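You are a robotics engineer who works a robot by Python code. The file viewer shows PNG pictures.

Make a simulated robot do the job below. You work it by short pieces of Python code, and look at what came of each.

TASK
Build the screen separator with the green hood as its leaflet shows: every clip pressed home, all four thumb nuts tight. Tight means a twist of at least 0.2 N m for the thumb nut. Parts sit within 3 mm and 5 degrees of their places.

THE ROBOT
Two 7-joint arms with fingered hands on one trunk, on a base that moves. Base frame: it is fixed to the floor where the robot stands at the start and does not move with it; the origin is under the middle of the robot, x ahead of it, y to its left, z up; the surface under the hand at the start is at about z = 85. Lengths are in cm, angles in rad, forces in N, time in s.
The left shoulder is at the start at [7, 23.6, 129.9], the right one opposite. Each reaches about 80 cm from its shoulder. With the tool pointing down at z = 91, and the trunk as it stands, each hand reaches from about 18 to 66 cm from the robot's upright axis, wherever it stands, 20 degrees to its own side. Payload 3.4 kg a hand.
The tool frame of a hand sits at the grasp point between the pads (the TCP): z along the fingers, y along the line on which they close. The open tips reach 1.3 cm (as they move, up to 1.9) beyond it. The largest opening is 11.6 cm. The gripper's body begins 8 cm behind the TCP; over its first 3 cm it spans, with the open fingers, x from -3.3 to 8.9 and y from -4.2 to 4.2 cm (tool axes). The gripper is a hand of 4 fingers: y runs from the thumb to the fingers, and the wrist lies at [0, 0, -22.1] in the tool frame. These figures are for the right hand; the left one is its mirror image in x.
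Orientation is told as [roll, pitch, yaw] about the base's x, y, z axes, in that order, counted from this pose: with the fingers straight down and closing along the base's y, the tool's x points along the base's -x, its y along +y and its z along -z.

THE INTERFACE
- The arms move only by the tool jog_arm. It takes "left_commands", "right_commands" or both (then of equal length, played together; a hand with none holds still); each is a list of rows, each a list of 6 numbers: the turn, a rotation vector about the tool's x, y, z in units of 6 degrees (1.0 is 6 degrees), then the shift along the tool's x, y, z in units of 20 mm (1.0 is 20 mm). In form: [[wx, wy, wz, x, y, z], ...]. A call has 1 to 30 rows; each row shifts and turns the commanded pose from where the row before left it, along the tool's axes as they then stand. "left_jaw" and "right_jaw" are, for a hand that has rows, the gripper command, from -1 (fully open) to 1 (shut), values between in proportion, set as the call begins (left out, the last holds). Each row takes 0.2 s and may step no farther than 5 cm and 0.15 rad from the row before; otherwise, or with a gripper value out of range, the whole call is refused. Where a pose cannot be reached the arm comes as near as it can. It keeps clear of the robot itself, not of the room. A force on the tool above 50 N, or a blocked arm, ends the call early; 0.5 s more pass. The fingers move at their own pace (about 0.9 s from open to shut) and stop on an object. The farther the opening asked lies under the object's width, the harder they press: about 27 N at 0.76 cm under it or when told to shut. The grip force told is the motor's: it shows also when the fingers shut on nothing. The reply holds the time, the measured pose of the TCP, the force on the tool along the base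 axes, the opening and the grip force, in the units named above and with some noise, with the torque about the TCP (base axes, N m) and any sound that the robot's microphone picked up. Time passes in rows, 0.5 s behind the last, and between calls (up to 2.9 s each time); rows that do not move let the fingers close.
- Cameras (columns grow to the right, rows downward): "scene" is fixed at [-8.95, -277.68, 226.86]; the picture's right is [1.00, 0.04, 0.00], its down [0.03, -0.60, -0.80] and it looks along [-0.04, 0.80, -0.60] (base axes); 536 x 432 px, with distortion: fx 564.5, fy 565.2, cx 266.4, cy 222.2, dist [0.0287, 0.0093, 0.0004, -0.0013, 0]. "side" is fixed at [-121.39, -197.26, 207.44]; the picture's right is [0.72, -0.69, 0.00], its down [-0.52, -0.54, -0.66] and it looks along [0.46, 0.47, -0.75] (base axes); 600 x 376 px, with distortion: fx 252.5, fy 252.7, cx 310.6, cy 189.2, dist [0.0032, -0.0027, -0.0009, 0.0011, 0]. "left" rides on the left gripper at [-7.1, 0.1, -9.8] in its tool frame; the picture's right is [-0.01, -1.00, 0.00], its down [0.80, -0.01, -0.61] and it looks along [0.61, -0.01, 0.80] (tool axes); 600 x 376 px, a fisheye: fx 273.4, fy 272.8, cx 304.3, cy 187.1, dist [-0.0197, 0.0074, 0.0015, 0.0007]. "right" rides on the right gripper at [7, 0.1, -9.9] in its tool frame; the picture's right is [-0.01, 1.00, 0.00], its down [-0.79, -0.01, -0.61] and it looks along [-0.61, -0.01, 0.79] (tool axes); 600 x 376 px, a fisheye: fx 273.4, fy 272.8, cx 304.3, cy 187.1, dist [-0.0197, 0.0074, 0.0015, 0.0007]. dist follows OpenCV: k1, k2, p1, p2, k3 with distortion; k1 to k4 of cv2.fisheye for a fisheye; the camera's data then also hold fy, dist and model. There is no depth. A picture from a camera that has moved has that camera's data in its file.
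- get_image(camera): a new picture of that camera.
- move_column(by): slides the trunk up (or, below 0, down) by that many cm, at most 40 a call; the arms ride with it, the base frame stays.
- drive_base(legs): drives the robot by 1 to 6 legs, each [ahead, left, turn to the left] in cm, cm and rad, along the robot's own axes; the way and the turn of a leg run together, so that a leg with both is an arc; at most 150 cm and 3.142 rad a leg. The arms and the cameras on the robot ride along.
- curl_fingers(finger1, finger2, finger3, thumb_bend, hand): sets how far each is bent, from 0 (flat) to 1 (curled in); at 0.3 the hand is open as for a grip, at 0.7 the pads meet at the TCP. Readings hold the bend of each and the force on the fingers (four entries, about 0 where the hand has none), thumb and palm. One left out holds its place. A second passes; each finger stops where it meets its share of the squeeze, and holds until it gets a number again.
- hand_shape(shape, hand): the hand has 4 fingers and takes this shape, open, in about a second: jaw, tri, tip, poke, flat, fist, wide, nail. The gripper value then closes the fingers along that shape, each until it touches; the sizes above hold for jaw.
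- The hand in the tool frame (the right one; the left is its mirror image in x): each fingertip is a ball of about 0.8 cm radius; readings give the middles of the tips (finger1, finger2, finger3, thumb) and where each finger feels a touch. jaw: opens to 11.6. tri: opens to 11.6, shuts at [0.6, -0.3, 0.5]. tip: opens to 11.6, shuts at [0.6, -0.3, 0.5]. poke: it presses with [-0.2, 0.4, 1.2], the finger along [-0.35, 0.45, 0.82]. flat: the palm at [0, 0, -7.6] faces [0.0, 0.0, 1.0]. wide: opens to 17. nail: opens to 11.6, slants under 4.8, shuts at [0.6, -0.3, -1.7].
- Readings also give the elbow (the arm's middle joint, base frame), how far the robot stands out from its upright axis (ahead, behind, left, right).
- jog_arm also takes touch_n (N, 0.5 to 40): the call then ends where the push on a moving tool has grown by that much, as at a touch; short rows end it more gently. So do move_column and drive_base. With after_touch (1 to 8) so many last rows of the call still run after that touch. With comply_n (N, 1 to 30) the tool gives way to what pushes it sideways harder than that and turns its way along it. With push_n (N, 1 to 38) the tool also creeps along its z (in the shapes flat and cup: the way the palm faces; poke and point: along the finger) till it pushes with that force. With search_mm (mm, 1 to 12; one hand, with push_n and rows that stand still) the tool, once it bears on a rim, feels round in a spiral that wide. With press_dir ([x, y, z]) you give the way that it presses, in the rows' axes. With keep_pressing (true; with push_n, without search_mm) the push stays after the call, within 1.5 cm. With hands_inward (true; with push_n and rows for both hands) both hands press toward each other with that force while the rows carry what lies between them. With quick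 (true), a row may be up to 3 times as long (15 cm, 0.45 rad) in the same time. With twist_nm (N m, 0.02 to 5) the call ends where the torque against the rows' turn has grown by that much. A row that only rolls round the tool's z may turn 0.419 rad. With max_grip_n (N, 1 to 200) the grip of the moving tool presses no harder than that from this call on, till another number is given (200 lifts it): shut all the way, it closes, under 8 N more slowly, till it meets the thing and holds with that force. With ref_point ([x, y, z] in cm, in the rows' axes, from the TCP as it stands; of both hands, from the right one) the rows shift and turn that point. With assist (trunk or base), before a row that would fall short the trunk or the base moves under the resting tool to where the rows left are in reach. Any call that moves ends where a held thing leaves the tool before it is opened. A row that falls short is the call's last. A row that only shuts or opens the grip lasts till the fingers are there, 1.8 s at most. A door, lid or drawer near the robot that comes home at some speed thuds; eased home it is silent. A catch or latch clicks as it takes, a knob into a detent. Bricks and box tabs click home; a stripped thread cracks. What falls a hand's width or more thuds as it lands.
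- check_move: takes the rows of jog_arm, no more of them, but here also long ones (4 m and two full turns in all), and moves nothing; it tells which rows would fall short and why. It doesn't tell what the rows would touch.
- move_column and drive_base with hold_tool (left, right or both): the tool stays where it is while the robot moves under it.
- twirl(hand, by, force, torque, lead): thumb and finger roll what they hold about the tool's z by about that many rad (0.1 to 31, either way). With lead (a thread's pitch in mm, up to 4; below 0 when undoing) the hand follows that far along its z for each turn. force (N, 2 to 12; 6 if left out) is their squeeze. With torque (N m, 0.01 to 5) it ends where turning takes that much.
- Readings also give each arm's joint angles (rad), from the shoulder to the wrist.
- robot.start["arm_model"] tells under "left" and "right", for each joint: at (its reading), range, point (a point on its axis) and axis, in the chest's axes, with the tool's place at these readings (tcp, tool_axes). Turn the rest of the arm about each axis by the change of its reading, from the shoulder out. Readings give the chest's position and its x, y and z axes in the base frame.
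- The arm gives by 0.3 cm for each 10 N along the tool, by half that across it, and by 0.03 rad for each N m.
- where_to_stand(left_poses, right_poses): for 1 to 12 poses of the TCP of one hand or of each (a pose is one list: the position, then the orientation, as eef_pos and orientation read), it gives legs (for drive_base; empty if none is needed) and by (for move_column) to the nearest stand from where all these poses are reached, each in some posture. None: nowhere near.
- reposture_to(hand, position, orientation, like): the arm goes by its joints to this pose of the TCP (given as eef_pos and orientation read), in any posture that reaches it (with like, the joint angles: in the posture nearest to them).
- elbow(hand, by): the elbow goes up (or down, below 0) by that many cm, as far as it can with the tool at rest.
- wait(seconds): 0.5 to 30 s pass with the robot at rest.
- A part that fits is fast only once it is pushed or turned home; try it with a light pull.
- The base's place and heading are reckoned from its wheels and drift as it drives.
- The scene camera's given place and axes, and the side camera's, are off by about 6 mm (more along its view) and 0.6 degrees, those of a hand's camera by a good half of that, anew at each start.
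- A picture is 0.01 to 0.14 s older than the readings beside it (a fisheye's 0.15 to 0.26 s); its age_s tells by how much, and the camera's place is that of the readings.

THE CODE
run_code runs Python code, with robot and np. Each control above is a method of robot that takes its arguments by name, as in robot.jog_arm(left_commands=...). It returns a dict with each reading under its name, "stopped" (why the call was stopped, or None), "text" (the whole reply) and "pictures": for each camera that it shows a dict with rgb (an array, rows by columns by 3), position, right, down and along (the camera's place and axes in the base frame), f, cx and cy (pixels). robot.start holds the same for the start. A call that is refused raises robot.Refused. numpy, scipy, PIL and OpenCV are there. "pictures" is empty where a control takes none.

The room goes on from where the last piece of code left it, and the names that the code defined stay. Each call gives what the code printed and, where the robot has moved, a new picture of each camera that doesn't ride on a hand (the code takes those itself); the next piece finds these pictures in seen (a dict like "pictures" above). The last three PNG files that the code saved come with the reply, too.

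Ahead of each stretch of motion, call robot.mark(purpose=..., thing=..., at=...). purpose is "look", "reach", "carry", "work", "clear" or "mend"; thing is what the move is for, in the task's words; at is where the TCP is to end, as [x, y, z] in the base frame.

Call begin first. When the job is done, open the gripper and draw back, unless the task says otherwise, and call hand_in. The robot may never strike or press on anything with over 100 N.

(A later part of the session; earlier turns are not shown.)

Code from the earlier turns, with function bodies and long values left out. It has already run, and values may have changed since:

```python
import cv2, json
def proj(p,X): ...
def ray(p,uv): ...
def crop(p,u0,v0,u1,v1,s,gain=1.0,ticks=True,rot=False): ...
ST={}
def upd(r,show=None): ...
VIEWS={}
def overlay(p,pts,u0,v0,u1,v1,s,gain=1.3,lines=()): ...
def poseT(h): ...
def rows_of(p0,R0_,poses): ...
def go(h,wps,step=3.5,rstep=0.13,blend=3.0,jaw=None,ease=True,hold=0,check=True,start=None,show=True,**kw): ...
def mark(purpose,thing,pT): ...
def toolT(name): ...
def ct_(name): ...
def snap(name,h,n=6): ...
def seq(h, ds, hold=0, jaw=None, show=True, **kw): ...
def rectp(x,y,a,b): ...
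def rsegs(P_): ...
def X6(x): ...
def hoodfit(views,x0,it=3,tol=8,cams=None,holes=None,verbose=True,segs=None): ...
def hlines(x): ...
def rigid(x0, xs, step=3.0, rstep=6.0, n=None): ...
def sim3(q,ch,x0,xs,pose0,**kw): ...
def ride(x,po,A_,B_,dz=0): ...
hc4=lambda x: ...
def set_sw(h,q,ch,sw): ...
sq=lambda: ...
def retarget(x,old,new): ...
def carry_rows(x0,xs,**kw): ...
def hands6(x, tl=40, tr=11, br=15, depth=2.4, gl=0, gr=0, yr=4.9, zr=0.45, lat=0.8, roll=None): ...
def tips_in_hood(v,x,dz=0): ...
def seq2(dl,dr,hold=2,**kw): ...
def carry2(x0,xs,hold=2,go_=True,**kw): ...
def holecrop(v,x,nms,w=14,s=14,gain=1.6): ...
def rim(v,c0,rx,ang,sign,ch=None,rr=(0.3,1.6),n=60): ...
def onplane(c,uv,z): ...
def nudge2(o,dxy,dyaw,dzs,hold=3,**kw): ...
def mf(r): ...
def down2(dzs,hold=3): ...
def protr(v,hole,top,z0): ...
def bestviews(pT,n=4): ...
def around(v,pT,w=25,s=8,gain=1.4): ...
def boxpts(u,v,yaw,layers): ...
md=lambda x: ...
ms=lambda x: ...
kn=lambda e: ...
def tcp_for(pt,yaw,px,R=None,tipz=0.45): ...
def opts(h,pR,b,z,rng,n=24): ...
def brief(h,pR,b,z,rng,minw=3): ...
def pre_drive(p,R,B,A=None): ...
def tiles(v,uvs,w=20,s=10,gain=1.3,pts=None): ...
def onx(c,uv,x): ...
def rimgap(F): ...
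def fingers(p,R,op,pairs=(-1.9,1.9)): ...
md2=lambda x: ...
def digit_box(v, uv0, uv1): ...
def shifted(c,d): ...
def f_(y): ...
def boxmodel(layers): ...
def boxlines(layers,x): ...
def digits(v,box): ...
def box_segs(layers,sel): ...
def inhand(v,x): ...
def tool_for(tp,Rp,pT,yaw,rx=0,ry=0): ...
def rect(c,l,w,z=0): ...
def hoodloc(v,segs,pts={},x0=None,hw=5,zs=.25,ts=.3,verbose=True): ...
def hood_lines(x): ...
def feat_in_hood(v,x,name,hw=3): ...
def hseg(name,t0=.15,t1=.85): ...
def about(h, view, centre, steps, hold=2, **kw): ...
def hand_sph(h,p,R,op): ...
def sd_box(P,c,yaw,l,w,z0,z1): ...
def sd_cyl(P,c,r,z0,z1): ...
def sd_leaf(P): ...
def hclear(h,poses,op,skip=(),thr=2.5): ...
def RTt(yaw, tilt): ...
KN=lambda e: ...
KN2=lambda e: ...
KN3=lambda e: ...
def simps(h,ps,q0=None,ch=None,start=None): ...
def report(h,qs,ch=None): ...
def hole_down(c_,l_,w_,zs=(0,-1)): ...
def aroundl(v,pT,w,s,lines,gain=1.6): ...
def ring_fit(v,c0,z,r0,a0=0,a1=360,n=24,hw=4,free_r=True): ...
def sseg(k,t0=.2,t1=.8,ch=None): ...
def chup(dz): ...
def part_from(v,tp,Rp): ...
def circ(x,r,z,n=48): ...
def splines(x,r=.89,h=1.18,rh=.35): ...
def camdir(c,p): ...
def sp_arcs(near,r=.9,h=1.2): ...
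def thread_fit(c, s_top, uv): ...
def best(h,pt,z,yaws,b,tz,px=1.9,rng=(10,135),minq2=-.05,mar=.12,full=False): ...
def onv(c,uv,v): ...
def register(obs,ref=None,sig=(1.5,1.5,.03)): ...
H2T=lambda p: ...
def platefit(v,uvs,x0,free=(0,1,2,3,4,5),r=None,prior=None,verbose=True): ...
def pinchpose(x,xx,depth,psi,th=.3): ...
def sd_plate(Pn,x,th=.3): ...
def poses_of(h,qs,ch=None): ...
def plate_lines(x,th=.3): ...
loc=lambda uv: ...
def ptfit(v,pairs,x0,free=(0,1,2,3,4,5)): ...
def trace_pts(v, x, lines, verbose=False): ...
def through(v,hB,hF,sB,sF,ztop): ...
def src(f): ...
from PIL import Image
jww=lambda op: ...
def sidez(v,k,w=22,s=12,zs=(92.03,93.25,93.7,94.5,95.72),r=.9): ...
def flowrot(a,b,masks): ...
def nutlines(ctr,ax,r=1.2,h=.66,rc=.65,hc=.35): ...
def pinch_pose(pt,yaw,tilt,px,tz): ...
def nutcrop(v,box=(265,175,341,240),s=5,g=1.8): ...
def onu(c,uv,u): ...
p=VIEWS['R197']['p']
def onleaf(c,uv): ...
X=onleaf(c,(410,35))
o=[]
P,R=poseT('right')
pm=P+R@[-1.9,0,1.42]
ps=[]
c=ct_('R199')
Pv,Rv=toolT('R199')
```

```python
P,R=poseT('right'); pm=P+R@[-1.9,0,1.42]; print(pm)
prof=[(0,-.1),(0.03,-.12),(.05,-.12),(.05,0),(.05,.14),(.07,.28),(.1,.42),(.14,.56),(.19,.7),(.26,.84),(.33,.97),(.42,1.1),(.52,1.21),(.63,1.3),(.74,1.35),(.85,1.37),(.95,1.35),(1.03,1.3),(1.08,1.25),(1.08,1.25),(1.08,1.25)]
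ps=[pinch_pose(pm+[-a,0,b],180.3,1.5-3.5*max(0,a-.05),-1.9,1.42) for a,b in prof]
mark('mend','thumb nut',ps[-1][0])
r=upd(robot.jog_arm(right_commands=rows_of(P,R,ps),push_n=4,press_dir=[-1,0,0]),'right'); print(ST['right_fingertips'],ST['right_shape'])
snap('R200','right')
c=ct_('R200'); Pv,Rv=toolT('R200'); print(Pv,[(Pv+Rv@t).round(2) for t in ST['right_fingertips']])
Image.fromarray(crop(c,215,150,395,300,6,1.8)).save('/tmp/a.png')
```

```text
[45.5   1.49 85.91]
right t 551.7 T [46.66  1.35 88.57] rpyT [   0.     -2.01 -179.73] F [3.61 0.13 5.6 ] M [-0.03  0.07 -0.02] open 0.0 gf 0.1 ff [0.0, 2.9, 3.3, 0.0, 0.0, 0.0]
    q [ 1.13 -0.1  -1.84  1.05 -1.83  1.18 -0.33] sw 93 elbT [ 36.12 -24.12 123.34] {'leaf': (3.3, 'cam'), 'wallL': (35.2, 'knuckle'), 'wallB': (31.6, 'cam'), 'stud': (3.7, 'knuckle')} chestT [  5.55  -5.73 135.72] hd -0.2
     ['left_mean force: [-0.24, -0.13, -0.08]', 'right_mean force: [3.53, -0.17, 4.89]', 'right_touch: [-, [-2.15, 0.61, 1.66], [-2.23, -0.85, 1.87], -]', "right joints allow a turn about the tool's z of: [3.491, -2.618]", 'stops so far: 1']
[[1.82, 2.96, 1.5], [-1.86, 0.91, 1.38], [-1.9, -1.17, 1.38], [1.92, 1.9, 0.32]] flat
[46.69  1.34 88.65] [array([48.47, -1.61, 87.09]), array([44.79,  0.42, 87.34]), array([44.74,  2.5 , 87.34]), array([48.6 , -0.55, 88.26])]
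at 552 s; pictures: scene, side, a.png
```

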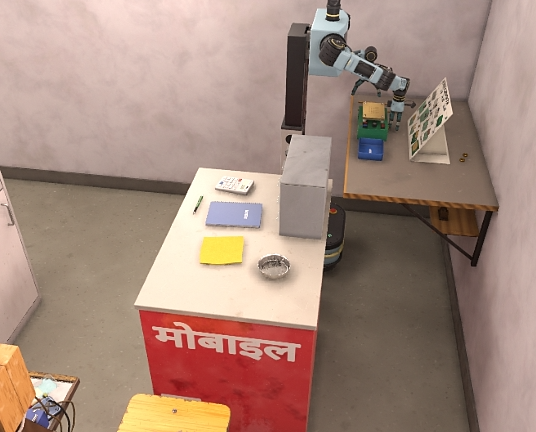

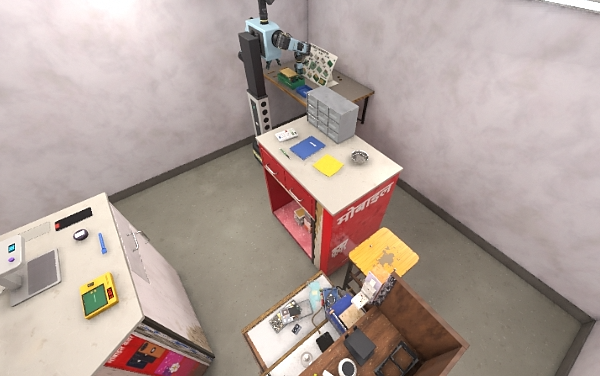

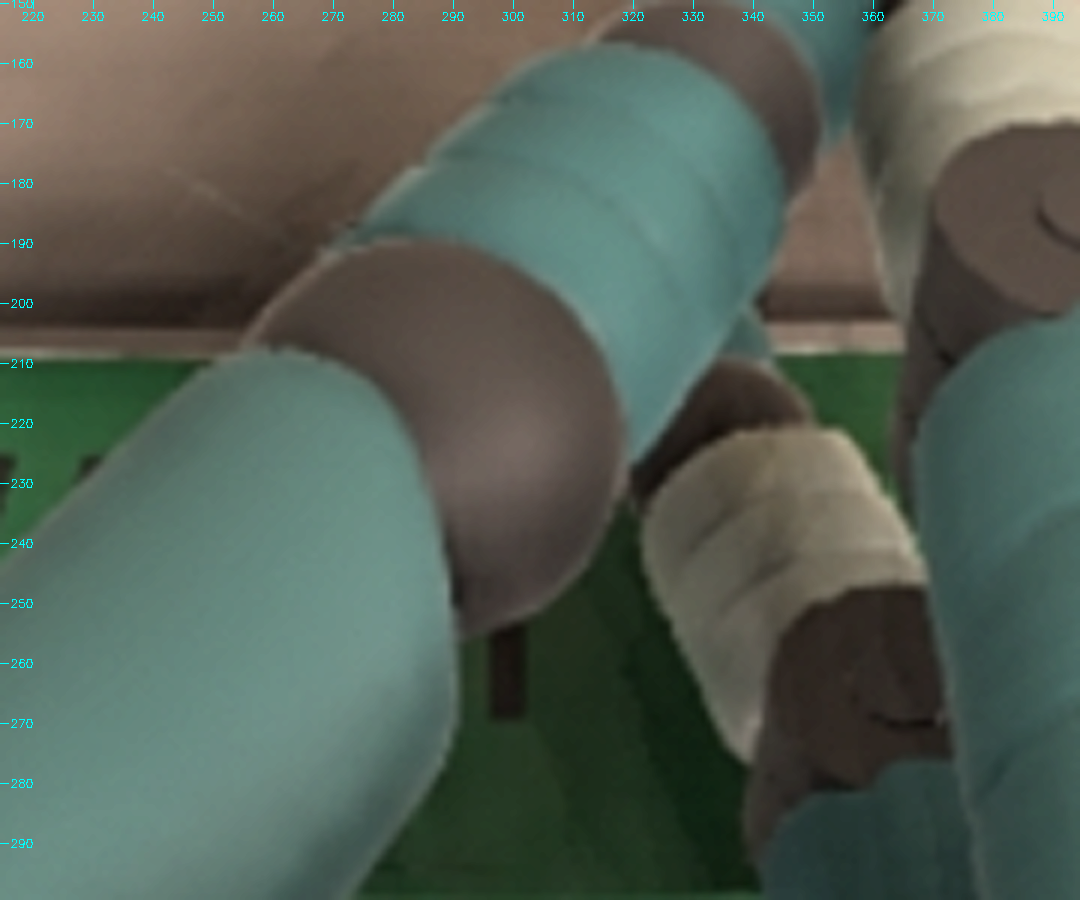

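```python
P,R=poseT('right'); pm=P+R@[-1.9,0,1.42]; print(pm)
prof=[(.04,.1),(.1,.18),(.18,.25),(.27,.3),(.36,.33),(.44,.33),(.5,.31),(.54,.27),(.56,.22),(.56,.17),(.56,.17),(.56,.17)]
ps=[pinch_pose(pm+[-a,0,b],180.3,-2-2*a,-1.9,1.42) for a,b in prof]
r=upd(robot.jog_arm(right_commands=rows_of(P,R,ps),push_n=3,press_dir=[-1,0,0]),'right'); print(ST['right_fingertips'],ST['right_shape'])
snap('R201','right')
c=ct_('R201'); Pv,Rv=toolT('R201'); print(Pv,[(Pv+Rv@t).round(2) for t in ST['right_fingertips']])
```

```text
[44.71  1.34 87.22]
right t 554.8 T [46.32  1.52 88.69] rpyT [   0.17   -3.09 -179.78] F [3.36 2.22 1.7 ] M [ 0.04 -0.02 -0.02] open 0.0 gf 0.0 ff [0.1, 2.0, 3.7, 0.1, 0.0, 0.0]
    q [ 1.12 -0.1  -1.84  1.04 -1.82  1.19 -0.34] sw 94 elbT [ 36.29 -24.15 123.53] {'leaf': (3.4, 'cam'), 'wallL': (35.2, 'knuckle'), 'wallB': (31.8, 'cam'), 'stud': (3.4, 'knuckle')} chestT [  5.57  -5.7  135.71] hd -0.2
     ['left_mean force: [-0.09, -0.1, 0.03]', 'right_mean force: [3.31, 0.67, 2.74]', 'right_touch: [-, [-2.05, 0.53, 1.63], [-2.11, -0.91, 1.84], -]', "right joints allow a turn about the tool's z of: [3.491, -2.618]", 'stops so far: 1']
[[1.82, 2.96, 1.5], [-1.92, 1.11, 1.29], [-1.9, -1.17, 1.38], [1.92, 1.9, 0.32]] flat
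[46.35  1.44 88.64] [array([48.1 , -1.52, 87.05]), array([44.37,  0.32, 87.45]), array([44.38,  2.6 , 87.36]), array([48.26, -0.45, 88.22])]
at 555 s; pictures: scene, side
```

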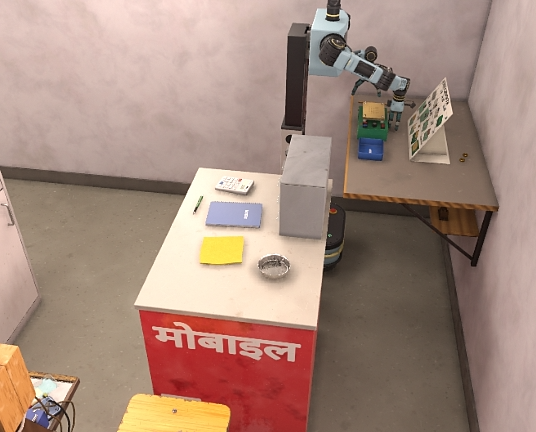

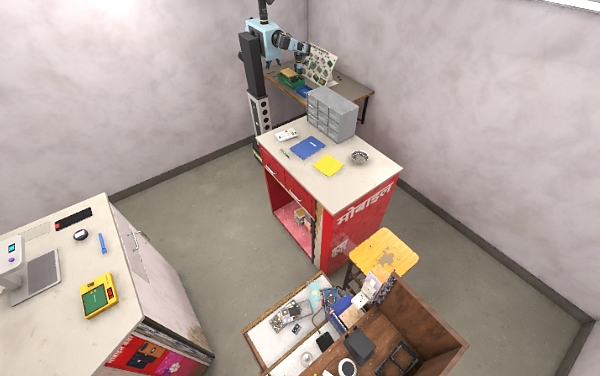

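```python
P,R=poseT('right'); pm=P+R@[-1.9,0,1.42]; print(pm)
prof=[(.03,.08),(.09,.14),(.16,.17),(.23,.18),(.29,.18),(.33,.17),(.33,.17),(.33,.17),(.33,.17)]
ps=[pinch_pose(pm+[-a,0,b],180.3,-3.1-4*a,-1.9,1.42) for a,b in prof]
r=upd(robot.jog_arm(right_commands=rows_of(P,R,ps),push_n=4,press_dir=[-1,0,0]),'right'); print(ST['right_fingertips'],ST['right_shape'])
snap('R202','right')
c=ct_('R202'); Pv,Rv=toolT('R202'); print(Pv,[(Pv+Rv@t).round(2) for t in ST['right_fingertips']])
print([(Pv+Rv@t).round(2) for t in ST.get('right_touch',[]) if t])
Image.fromarray(crop(c,215,150,395,300,6,1.8)).save('/tmp/a.png')
```

```text
[44.34  1.51 87.37]
right t 558.1 T [46.21  1.31 88.9 ] rpyT [  -0.17   -4.18 -179.5 ] F [3.97 0.48 4.2 ] M [-0.02  0.04 -0.02] open 0.0 gf 0.1 ff [0.0, 5.5, 4.1, 0.1, 0.1, 0.0]
    q [ 1.12 -0.1  -1.83  1.04 -1.8   1.2  -0.36] sw 94 elbT [ 35.97 -23.95 123.39] {'leaf': (3.3, 'cam'), 'wallL': (35.2, 'knuckle'), 'wallB': (31.8, 'cam'), 'stud': (3.3, 'knuckle')} chestT [  5.57  -5.74 135.72] hd -0.2
     ['left_mean force: [-0.02, 0.12, 0.09]', 'right_mean force: [4.22, 0.42, 4.36]', 'right_touch: [-, [-1.9, 0.57, 1.62], [-2.04, -0.8, 1.77], -]', "right joints allow a turn about the tool's z of: [3.491, -2.618]", 'stops so far: 1']
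[[1.82, 2.96, 1.5], [-1.88, 0.96, 1.23], [-1.92, -1.21, 1.31], [1.92, 1.9, 0.32]] flat
[46.18  1.39 88.86] [array([47.9 , -1.55, 87.22]), array([44.22,  0.42, 87.77]), array([44.16,  2.59, 87.7 ]), array([48.08, -0.49, 88.39])]
[array([44.17,  0.82, 87.38]), array([44.01,  2.18, 87.25])]
at 558 s; pictures: scene, side, a.png
```

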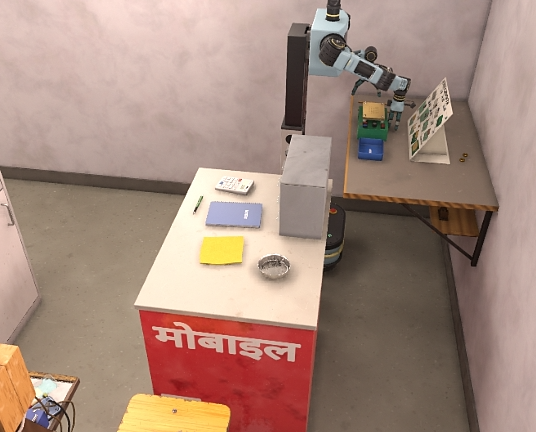

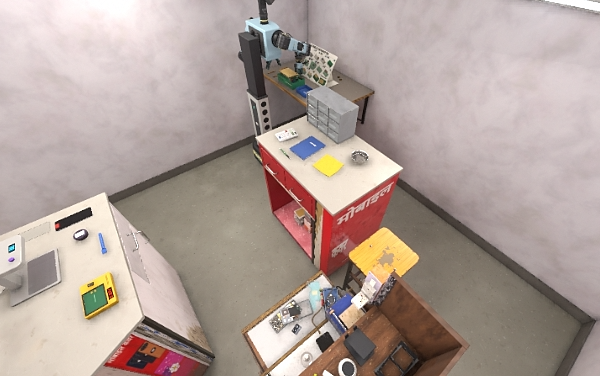

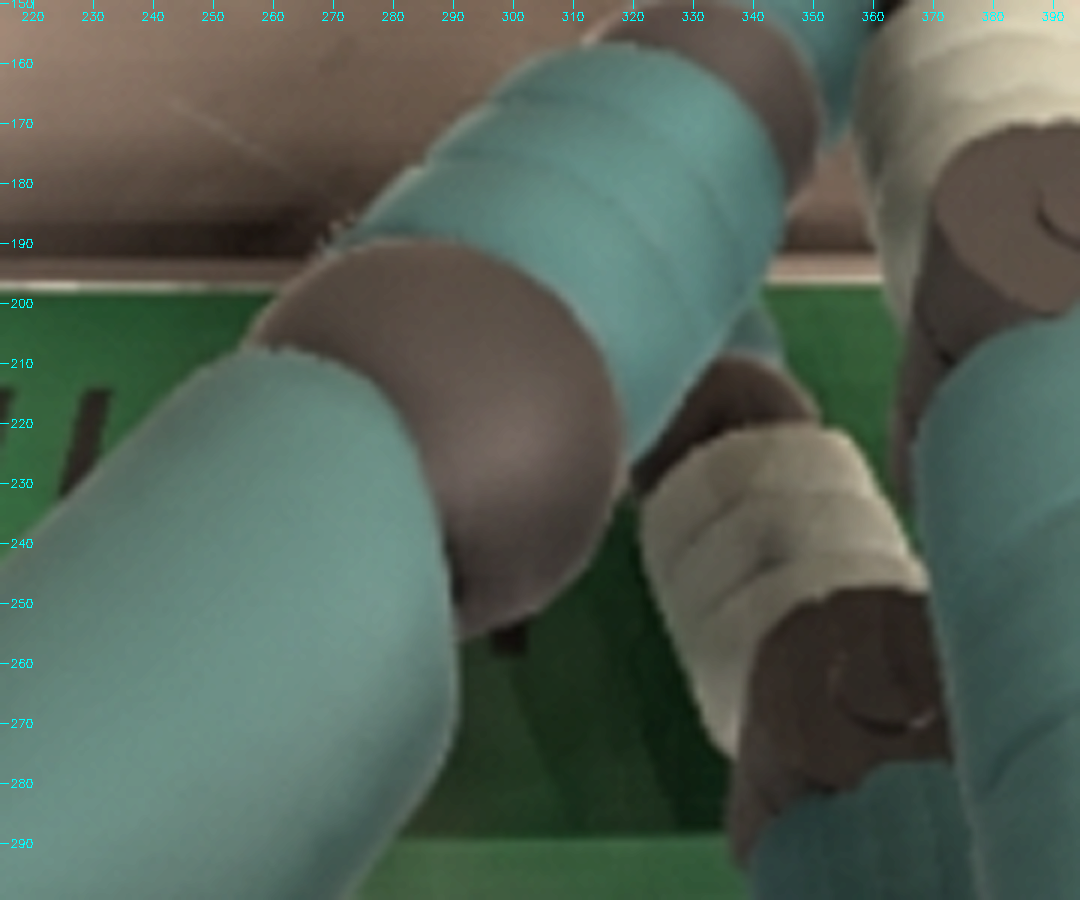

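```python
P,R=poseT('right'); pm=P+R@[-1.9,0,1.42]; print(pm)
prof=[(.06,.09),(.13,.17),(.2,.24),(.28,.3),(.35,.34),(.4,.36),(.42,.36),(.42,.36)]
ps=[pinch_pose(pm+[-a,0,b],180.3,-4.2-6*a,-1.9,1.42) for a,b in prof]
r=upd(robot.jog_arm(right_commands=rows_of(P,R,ps),push_n=3,press_dir=[-1,0,0]),'right'); print(ST['right_fingertips'],ST['right_shape'])
snap('R203','right')
c=ct_('R203'); Pv,Rv=toolT('R203'); print(Pv,[(Pv+Rv@t).round(2) for t in ST['right_fingertips']])
print([(Pv+Rv@t).round(2) for t in (r.get('right_touch') or []) if t])
```

```text
[44.22  1.3  87.62]
right t 560.3 T [45.8   1.58 88.94] rpyT [   0.17   -6.88 -179.73] F [3.05 1.47 5.2 ] M [ 0.04  0.02 -0.01] open 0.0 gf 0.0 ff [0.0, 4.4, 5.1, 0.1, 0.0, 0.1]
    q [ 1.12 -0.12 -1.81  0.99 -1.76  1.23 -0.4 ] sw 95 elbT [ 36.11 -23.66 123.34] {'leaf': (3.0, 'cam'), 'wallL': (35.2, 'knuckle'), 'wallB': (31.5, 'cam'), 'stud': (3.3, 'knuckle')} chestT [  5.54  -5.72 135.72] hd -0.2
     ['right_touch: [-, [-1.9, 0.62, 1.71], [-1.91, -0.58, 1.85], -]', "right joints allow a turn about the tool's z of: [3.491, -2.443]", 'stops so far: 1']
[[1.82, 2.96, 1.5], [-1.88, 0.96, 1.23], [-1.88, -0.97, 1.32], [1.92, 1.9, 0.32]] flat
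[45.8   1.52 89.  ] [array([47.44, -1.43, 87.3 ]), array([43.79,  0.55, 88.01]), array([43.77,  2.48, 87.91]), array([47.68, -0.37, 88.46])]
[array([43.71,  0.89, 87.53]), array([43.68,  2.09, 87.39])]
at 560 s; pictures: scene, side
```

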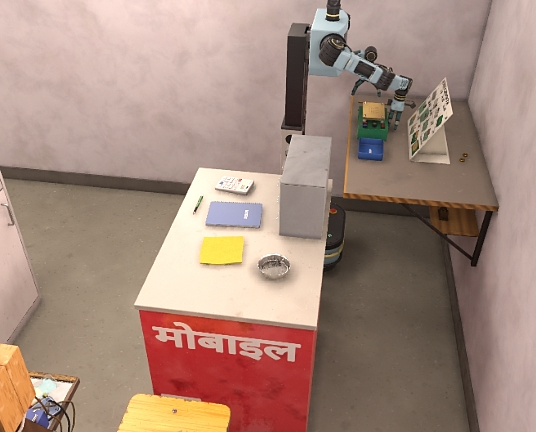

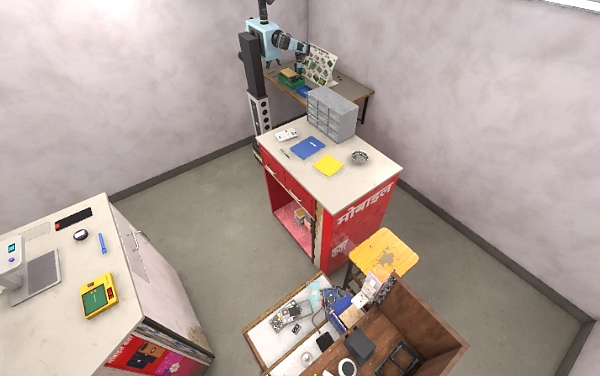

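```python
P,R=poseT('right'); pm=P+R@[-1.9,0,1.42]; print(pm)
prof=[(.07,.02),(.14,.03),(.2,.02),(.25,0),(.25,-.04),(.25,-.04)]
ps=[pinch_pose(pm+[-a,0,b],180.3,-6.9-6*a,-1.9,1.42) for a,b in prof]
r=upd(robot.jog_arm(right_commands=rows_of(P,R,ps)),'right'); print(ST['right_fingertips'],ST['right_shape'])
snap('R204','right')
c=ct_('R204'); Pv,Rv=toolT('R204'); print(Pv,[(Pv+Rv@t).round(2) for t in ST['right_fingertips']])
print([(Pv+Rv@t).round(2) for t in (r.get('right_touch') or []) if t])
Image.fromarray(crop(c,215,130,395,280,6,1.8)).save('/tmp/a.png')
```

```text
[43.74  1.57 87.76]
right t 562.1 T [45.56  1.41 88.83] rpyT [  -0.23   -8.25 -179.67] F [ 0.93 -0.19 -1.2 ] M [ 0.01 -0.01  0.03] open 0.0 gf 0.0 ff [0.0, 0.9, 0.3, 0.0, 0.0, 0.0]
    q [ 1.1  -0.12 -1.8   0.96 -1.74  1.24 -0.43] sw 95 elbT [ 35.88 -23.65 123.19] {'leaf': (2.7, 'cam'), 'wallL': (35.2, 'knuckle'), 'wallB': (31.5, 'cam'), 'stud': (3.1, 'knuckle')} chestT [  5.55  -5.73 135.71] hd -0.2
     ['right_touch: [-, [-2.6, 1.24, 1.48], [-2.62, -1.03, 1.46], -]', "right joints allow a turn about the tool's z of: [3.491, -2.443]", 'stops so far: 1']
[[1.98, 2.94, 1.5], [-1.91, 1.29, 1.38], [-1.88, -0.97, 1.32], [1.83, 2.05, 0.14]] flat
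[45.56  1.46 88.84] [array([47.32, -1.47, 87.06]), array([43.48,  0.16, 87.75]), array([43.51,  2.42, 87.81]), array([47.37, -0.58, 88.43])]
[array([42.78,  0.21, 87.75]), array([42.76,  2.48, 87.78])]
at 562 s; pictures: scene, side, a.png
```

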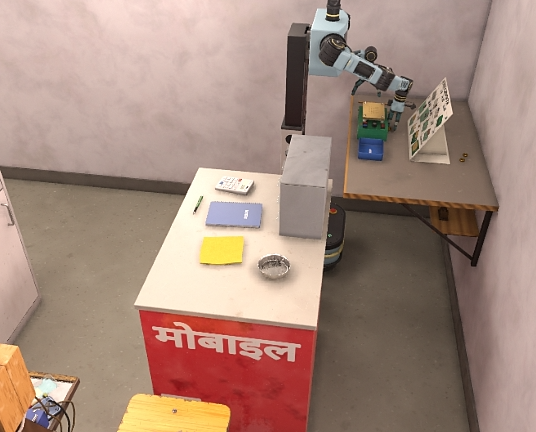

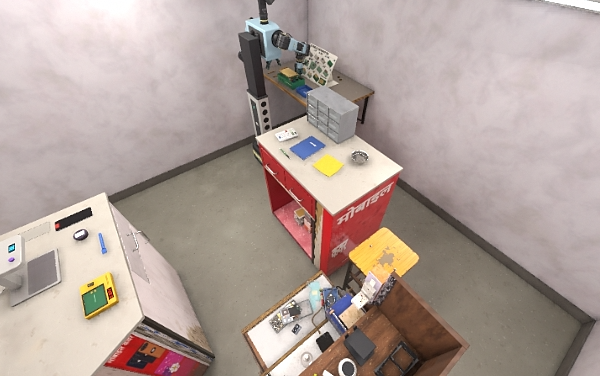

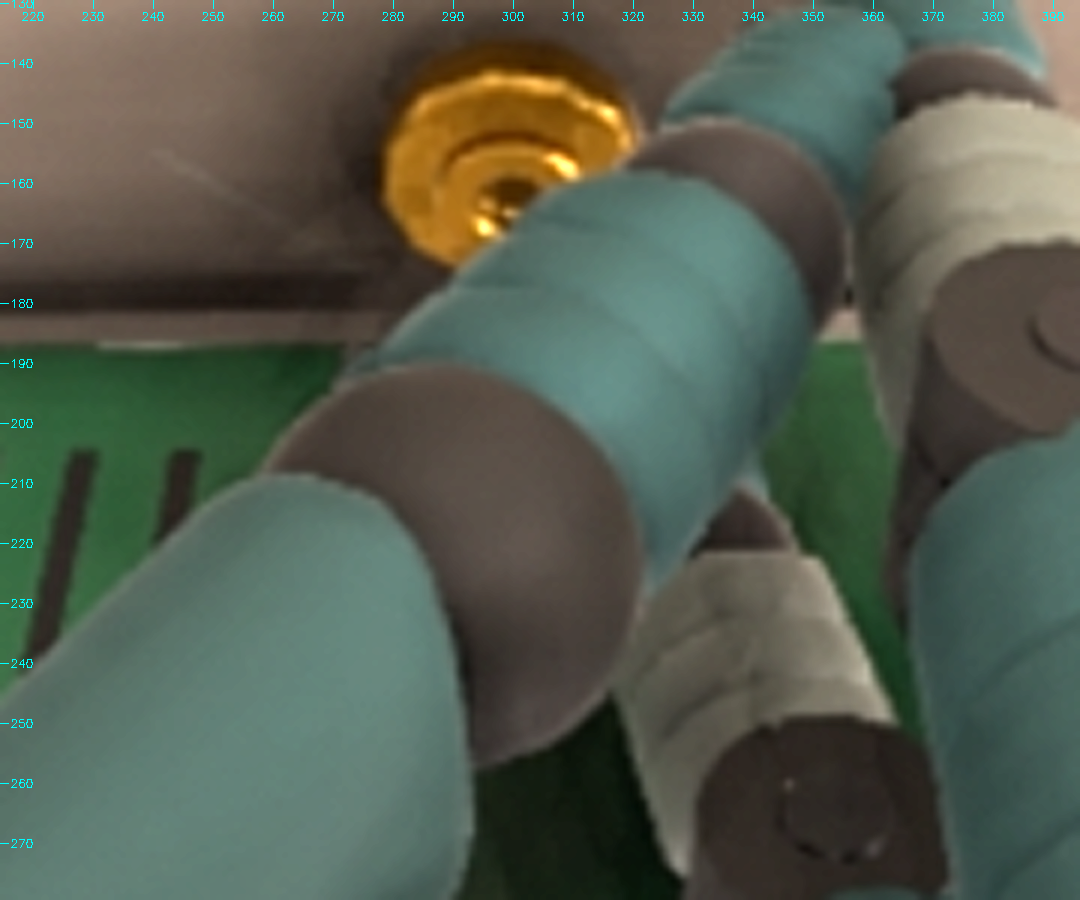

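```python
P,R=poseT('right')
pt,Rt=pinch_pose([47.0,1.45,87.6],180.4,5,-1.9,1.42)
go('right',[(pt,Rt)],step=1.6,rstep=.1)
r=upd(robot.hand_shape(shape='jaw',hand='right'),'right'); print(ST['right_fingertips'])
snap('R205','right')
c=ct_('R205'); Pv,Rv=toolT('R205'); print(Pv)
Image.fromarray(crop(c,0,0,600,376,2,1.3)).save('/tmp/a.png')
Image.fromarray(around('R205',[44.6,1.5,85.6],35,13,1.8)).save('/tmp/b.png')
```

```text
right t 563.4 T [48.85  1.6  89.14] rpyT [   0.      4.53 -179.55] F [-0.97  0.49 -0.2 ] M [-0.01 -0.    0.  ] open 0.0 gf 0.1 ff [0.0, 0.0, 0.0, 0.0, 0.0, 0.1]
    q [ 1.16 -0.09 -1.88  1.08 -1.92  1.14 -0.25] sw 91 elbT [ 36.54 -24.22 124.11] {'leaf': (3.4, 'cam'), 'wallL': (35.2, 'knuckle'), 'wallB': (30.8, 'cam'), 'stud': (5.3, 'knuckle')} chestT [  5.52  -5.74 135.71] hd -0.2
     ["right joints allow a turn about the tool's z of: [3.665, -2.793]", 'stops so far: 1']
right t 564.3 T [48.83  1.61 89.14] rpyT [   0.      4.53 -179.55] F [-1.12  0.07  0.4 ] M [ 0.04  0.   -0.01] open 11.5 gf 0.1 ff [0.0, 0.1, 0.0, 0.1, 0.1, 0.0]
    q [ 1.16 -0.09 -1.88  1.08 -1.92  1.14 -0.25] sw 91 elbT [ 36.54 -24.22 124.11] {'leaf': (3.4, 'cam'), 'wallL': (35.2, 'knuckle'), 'wallB': (30.9, 'cam'), 'stud': (5.2, 'knuckle')} chestT [  5.52  -5.74 135.71] hd -0.2
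     ['stops so far: 1']
[[2.0, 6.22, 0.66], [-1.9, 6.14, 0.72], [-1.92, -6.38, 0.51], [1.97, -6.29, 0.57]]
[48.82  1.6  89.18]
at 564 s; pictures: scene, side, a.png, b.png
```

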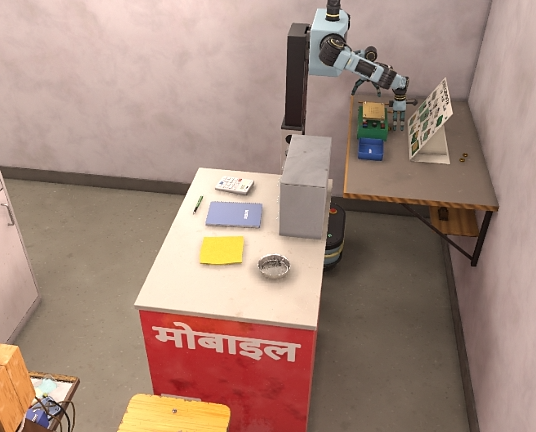

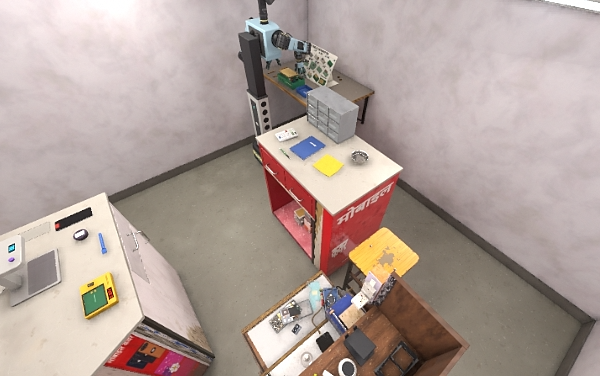

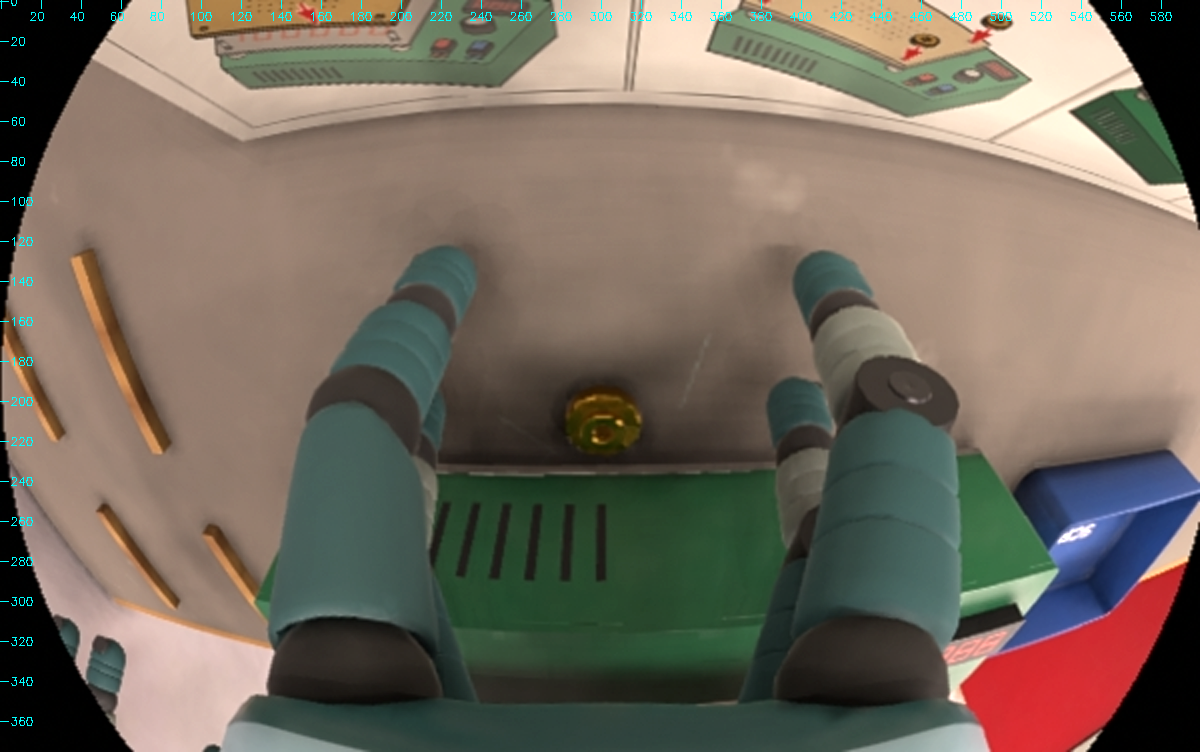

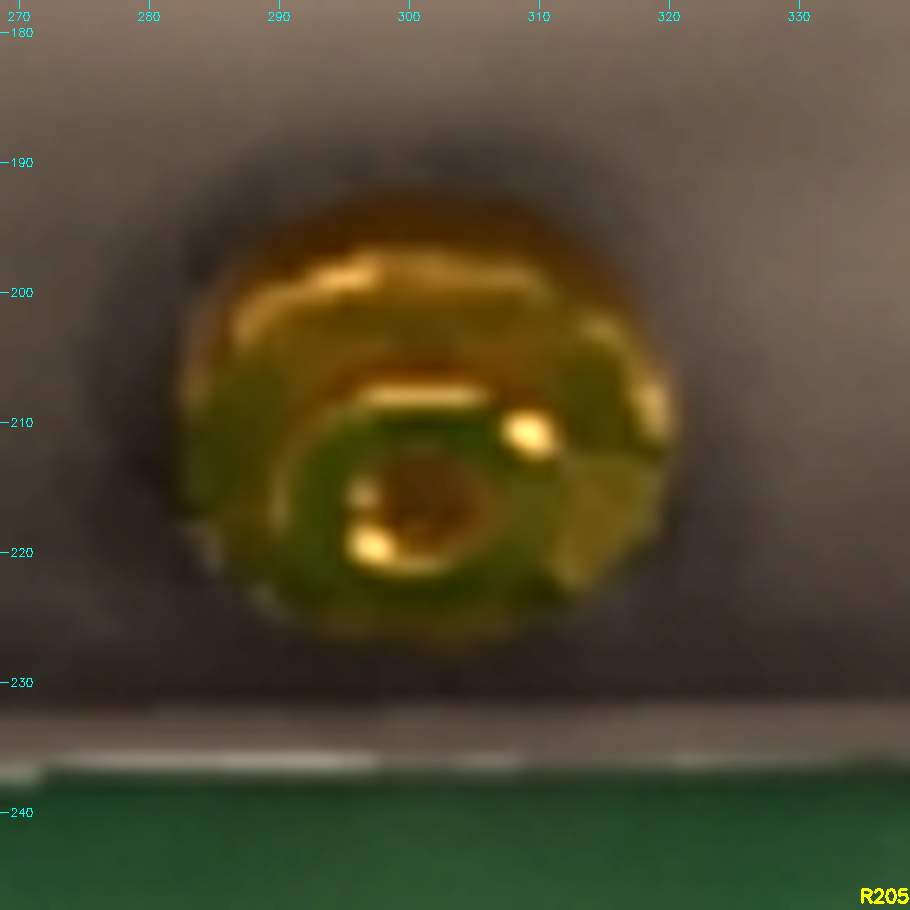

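```python
nA=onplane(c,(300.8,216),85.9); print('nut',nA,'wall',onplane(c,(301,236.5),85.83),onplane(c,(250,237.3),85.83),onplane(c,(360,235.5),85.83))
def tip_pose(pt,yaw,tilt,tip):
    R=RTt(yaw,tilt); return np.array(pt,float)-R@np.array(tip,float),R
f3=np.array([-1.9,-6.55,.5])
P,R=poseT('right')
pt,Rt=tip_pose([nA[0]+2.45,nA[1]+.1,86.0],180.4,9,f3); print(pt,hclear('right',[(pt,Rt),tip_pose([45.8,1.6,85.65],180.4,9,f3),tip_pose([44.3,1.6,88.1],180.4,-12,f3)],11.5,skip=('nutA','table')))
mark('mend','thumb nut',pt)
go('right',[(pt+P-Pv+[0,.3,1.6],Rt),(pt+P-Pv,Rt)],step=2.2,blend=1,hold=1)
r=seq('right',[[0,0,-.15],[0,0,-.1],[0,0,-.1],[0,0,-.1],[0,0,-.1]],touch_n=3); print(ST['right_fingertips'])
snap('R206','right')
c=ct_('R206'); Pv,Rv=toolT('R206'); print(Pv,[(Pv+Rv@t).round(2) for t in ST['right_fingertips']])
print([(Pv+Rv@t).round(2) for t in (r.get('right_touch') or []) if t])
Image.fromarray(crop(c,100,120,300,300,5,1.8)).save('/tmp/a.png')
```

```text
nut [44.6   1.73 85.9 ] wall [42.76  1.73 85.83] [42.63  5.22 85.83] [42.77 -2.29 85.83]
[48.89 -4.7  86.79] {'leaf': 1.39, 'table': -0.18, 'hood': 0.53, 'disp': 2.0, 'gold': 1.97}
right t 565.8 T [48.89 -4.88 86.77] rpyT [  -0.23    9.17 -179.61] F [-1.15  1.17  0.5 ] M [ 0.01 -0.04 -0.01] open 11.58 gf 0.0 ff [0.0, 0.0, 0.0, 0.0, 0.0, 0.1]
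    q [ 1.17  0.11 -1.96  1.32 -2.07  1.04 -0.13] sw 86 elbT [ 36.96 -30.22 123.66] {'leaf': (2.7, 'tip'), 'wallL': (41.5, 'knuckle'), 'wallB': (31.8, 'cam'), 'stud': (2.7, 'hand')} chestT [  5.53  -5.78 135.71] hd -0.2
     ["right joints allow a turn about the tool's z of: [3.665, -2.967]", 'stops so far: 1']
right t 567.6 T [48.89 -4.94 86.6 ] rpyT [  -0.23    9.11 -179.61] F [-0.91 -0.01  0.2 ] M [-0.04  0.01  0.02] open 11.59 gf 0.0 ff [0.0, 0.6, 0.3, 0.0, 0.0, 0.0]
    q [ 1.17  0.11 -1.96  1.31 -2.07  1.04 -0.13] sw 86 elbT [ 37.08 -30.23 123.72] {'leaf': (2.4, 'tip'), 'wallL': (41.6, 'knuckle'), 'wallB': (31.6, 'cam'), 'stud': (2.7, 'hand')} chestT [  5.52  -5.78 135.71] hd -0.2
    STOPPED: stopped in row 5 (right hand): the force on the tool changed by as much as was asked; the commanded pose now lies on the row's line, as far along as the tool got
     ['right_touch: [-, [-2.02, 6.61, 1.3], -, -]', "right joints allow a turn about the tool's z of: [3.665, -2.967]", 'stops so far: 1', "stopped in row 5 (right hand): the force on the tool changed by as much as was asked; the commanded pose now lies on the row's line, as far along as the tool got"]
[[1.89, 6.62, 0.52], [-1.85, 6.56, 0.48], [-1.93, -6.58, 0.43], [1.89, -6.63, 0.4]]
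[48.86 -4.94 86.56] [array([ 50.85, -11.54,  86.32]), array([ 47.15, -11.51,  85.77]), array([46.98,  1.63, 85.84]), array([50.75,  1.71, 86.48])]
[array([ 47.12, -11.55,  84.94])]
at 568 s; pictures: scene, side, a.png
```

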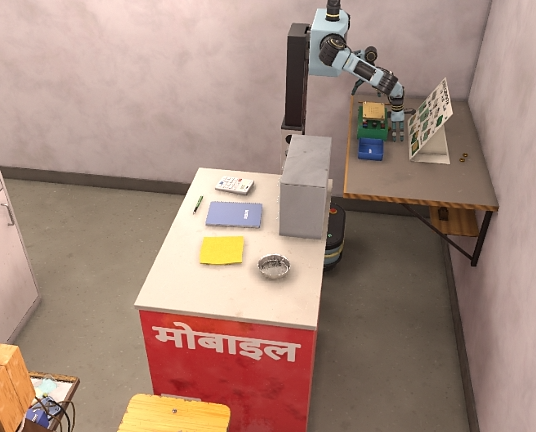

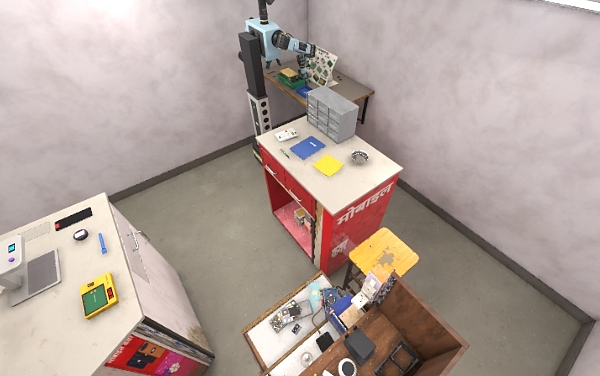

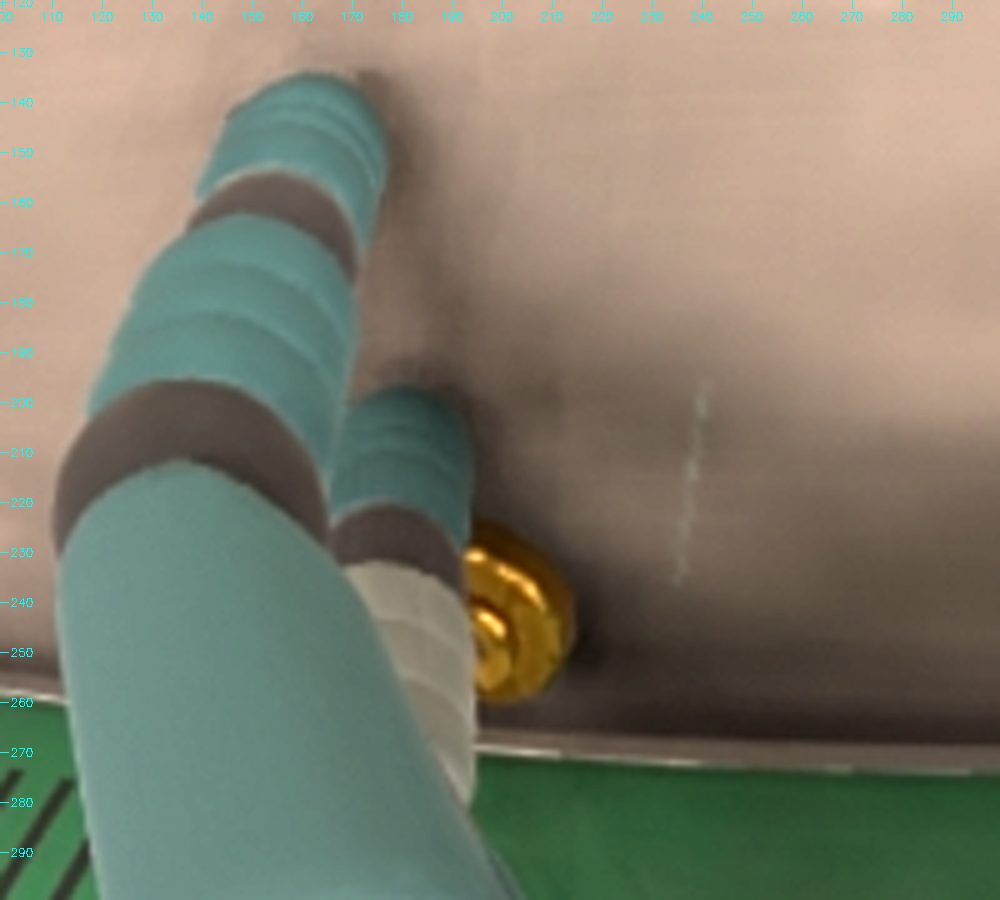

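```python
t3=Pv+Rv@np.array([-1.92,-6.58,.46])
im=overlay(c,{'f3':t3},150,185,240,280,11,1.8,lines=nutlines(np.r_[nA[:2],85.27],[0,0,1.],h=.69,hc=.3))
uv=(proj(c,t3)-[150,185]+.5)*11; cv2.circle(im,tuple(np.round(uv).astype(int)),int(273*.78/np.linalg.norm(t3-c['position'])*11),(255,255,0),1)
Image.fromarray(im).save('/tmp/a.png'); print(t3)
```

```text
[47.    1.63 85.81]
at 568 s; pictures: a.png
```

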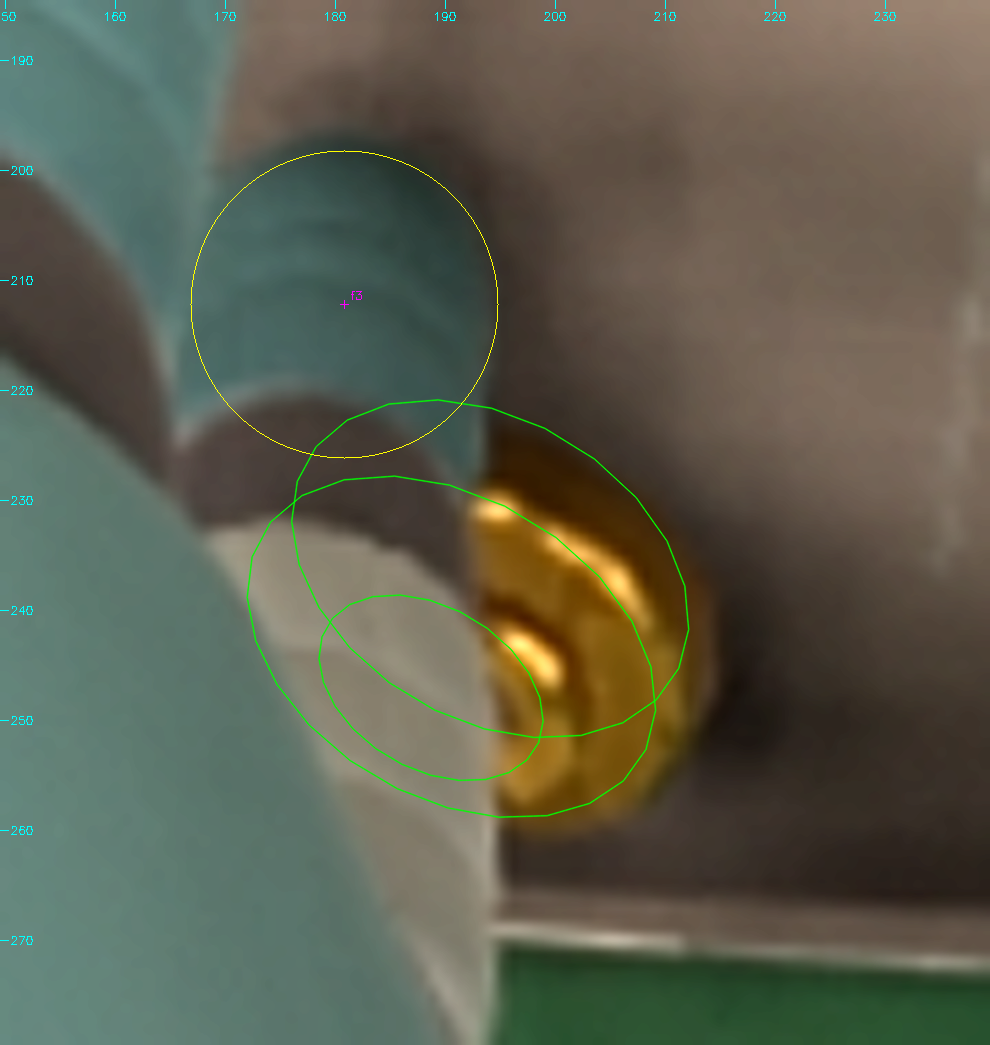

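```python
r=seq('right',[[-.35,0,.02],[-.35,0,0],[-.2,0,0],[-.14,0,0],[-.12,0,0],[-.1,0,0],[-.1,0,0],[-.1,0,0],[-.1,0,0]],touch_n=3.5); print(ST['right_fingertips'])
def look3(name,box=(150,170,260,290),s=8):
    snap(name,'right'); c=ct_(name); Pv,Rv=toolT(name); tp=ST['right_fingertips'][2]
    print('ball',(Pv+Rv@tp).round(2),'touch',[(Pv+Rv@t).round(2) for t in (r.get('right_touch') or []) if t])
    Image.fromarray(crop(c,*box,s,1.8)).save('/tmp/a.png'); return c,Pv,Rv
c,Pv,Rv=look3('R207')
```

```text
right t 569.9 T [47.61 -4.94 86.43] rpyT [  -0.11    9.   -179.9 ] F [ 1.63 -1.01  1.  ] M [-0.03  0.08 -0.15] open 11.61 gf 0.0 ff [0.1, 0.7, 2.3, 0.0, 0.1, 0.0]
    q [ 1.16  0.13 -1.97  1.36 -2.1   1.05 -0.08] sw 87 elbT [ 37.07 -30.82 123.68] {'leaf': (3.7, 'tip'), 'wallL': (41.7, 'knuckle'), 'wallB': (33.0, 'cam'), 'stud': (1.4, 'hand')} chestT [  5.51  -5.78 135.71] hd -0.2
    STOPPED: stopped in row 9 (right hand): the force on the tool changed by as much as was asked; the commanded pose now lies on the row's line, as far along as the tool got
     ['right_touch: [-, [-2.03, 6.63, 1.2], [-2.4, -6.61, 0.5], -]', "right joints allow a turn about the tool's z of: [3.491, -2.967]", 'stops so far: 1', "stopped in row 9 (right hand): the force on the tool changed by as much as was asked; the commanded pose now lies on the row's line, as far along as the tool got"]
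[[1.89, 6.62, 0.52], [-1.85, 6.56, 0.48], [-1.94, -6.66, 0.51], [1.89, -6.63, 0.4]]
ball [45.77  1.68 85.68] touch [array([ 45.81, -11.61,  84.96]), array([45.31,  1.63, 85.62])]
at 570 s; pictures: scene, side, a.png
```

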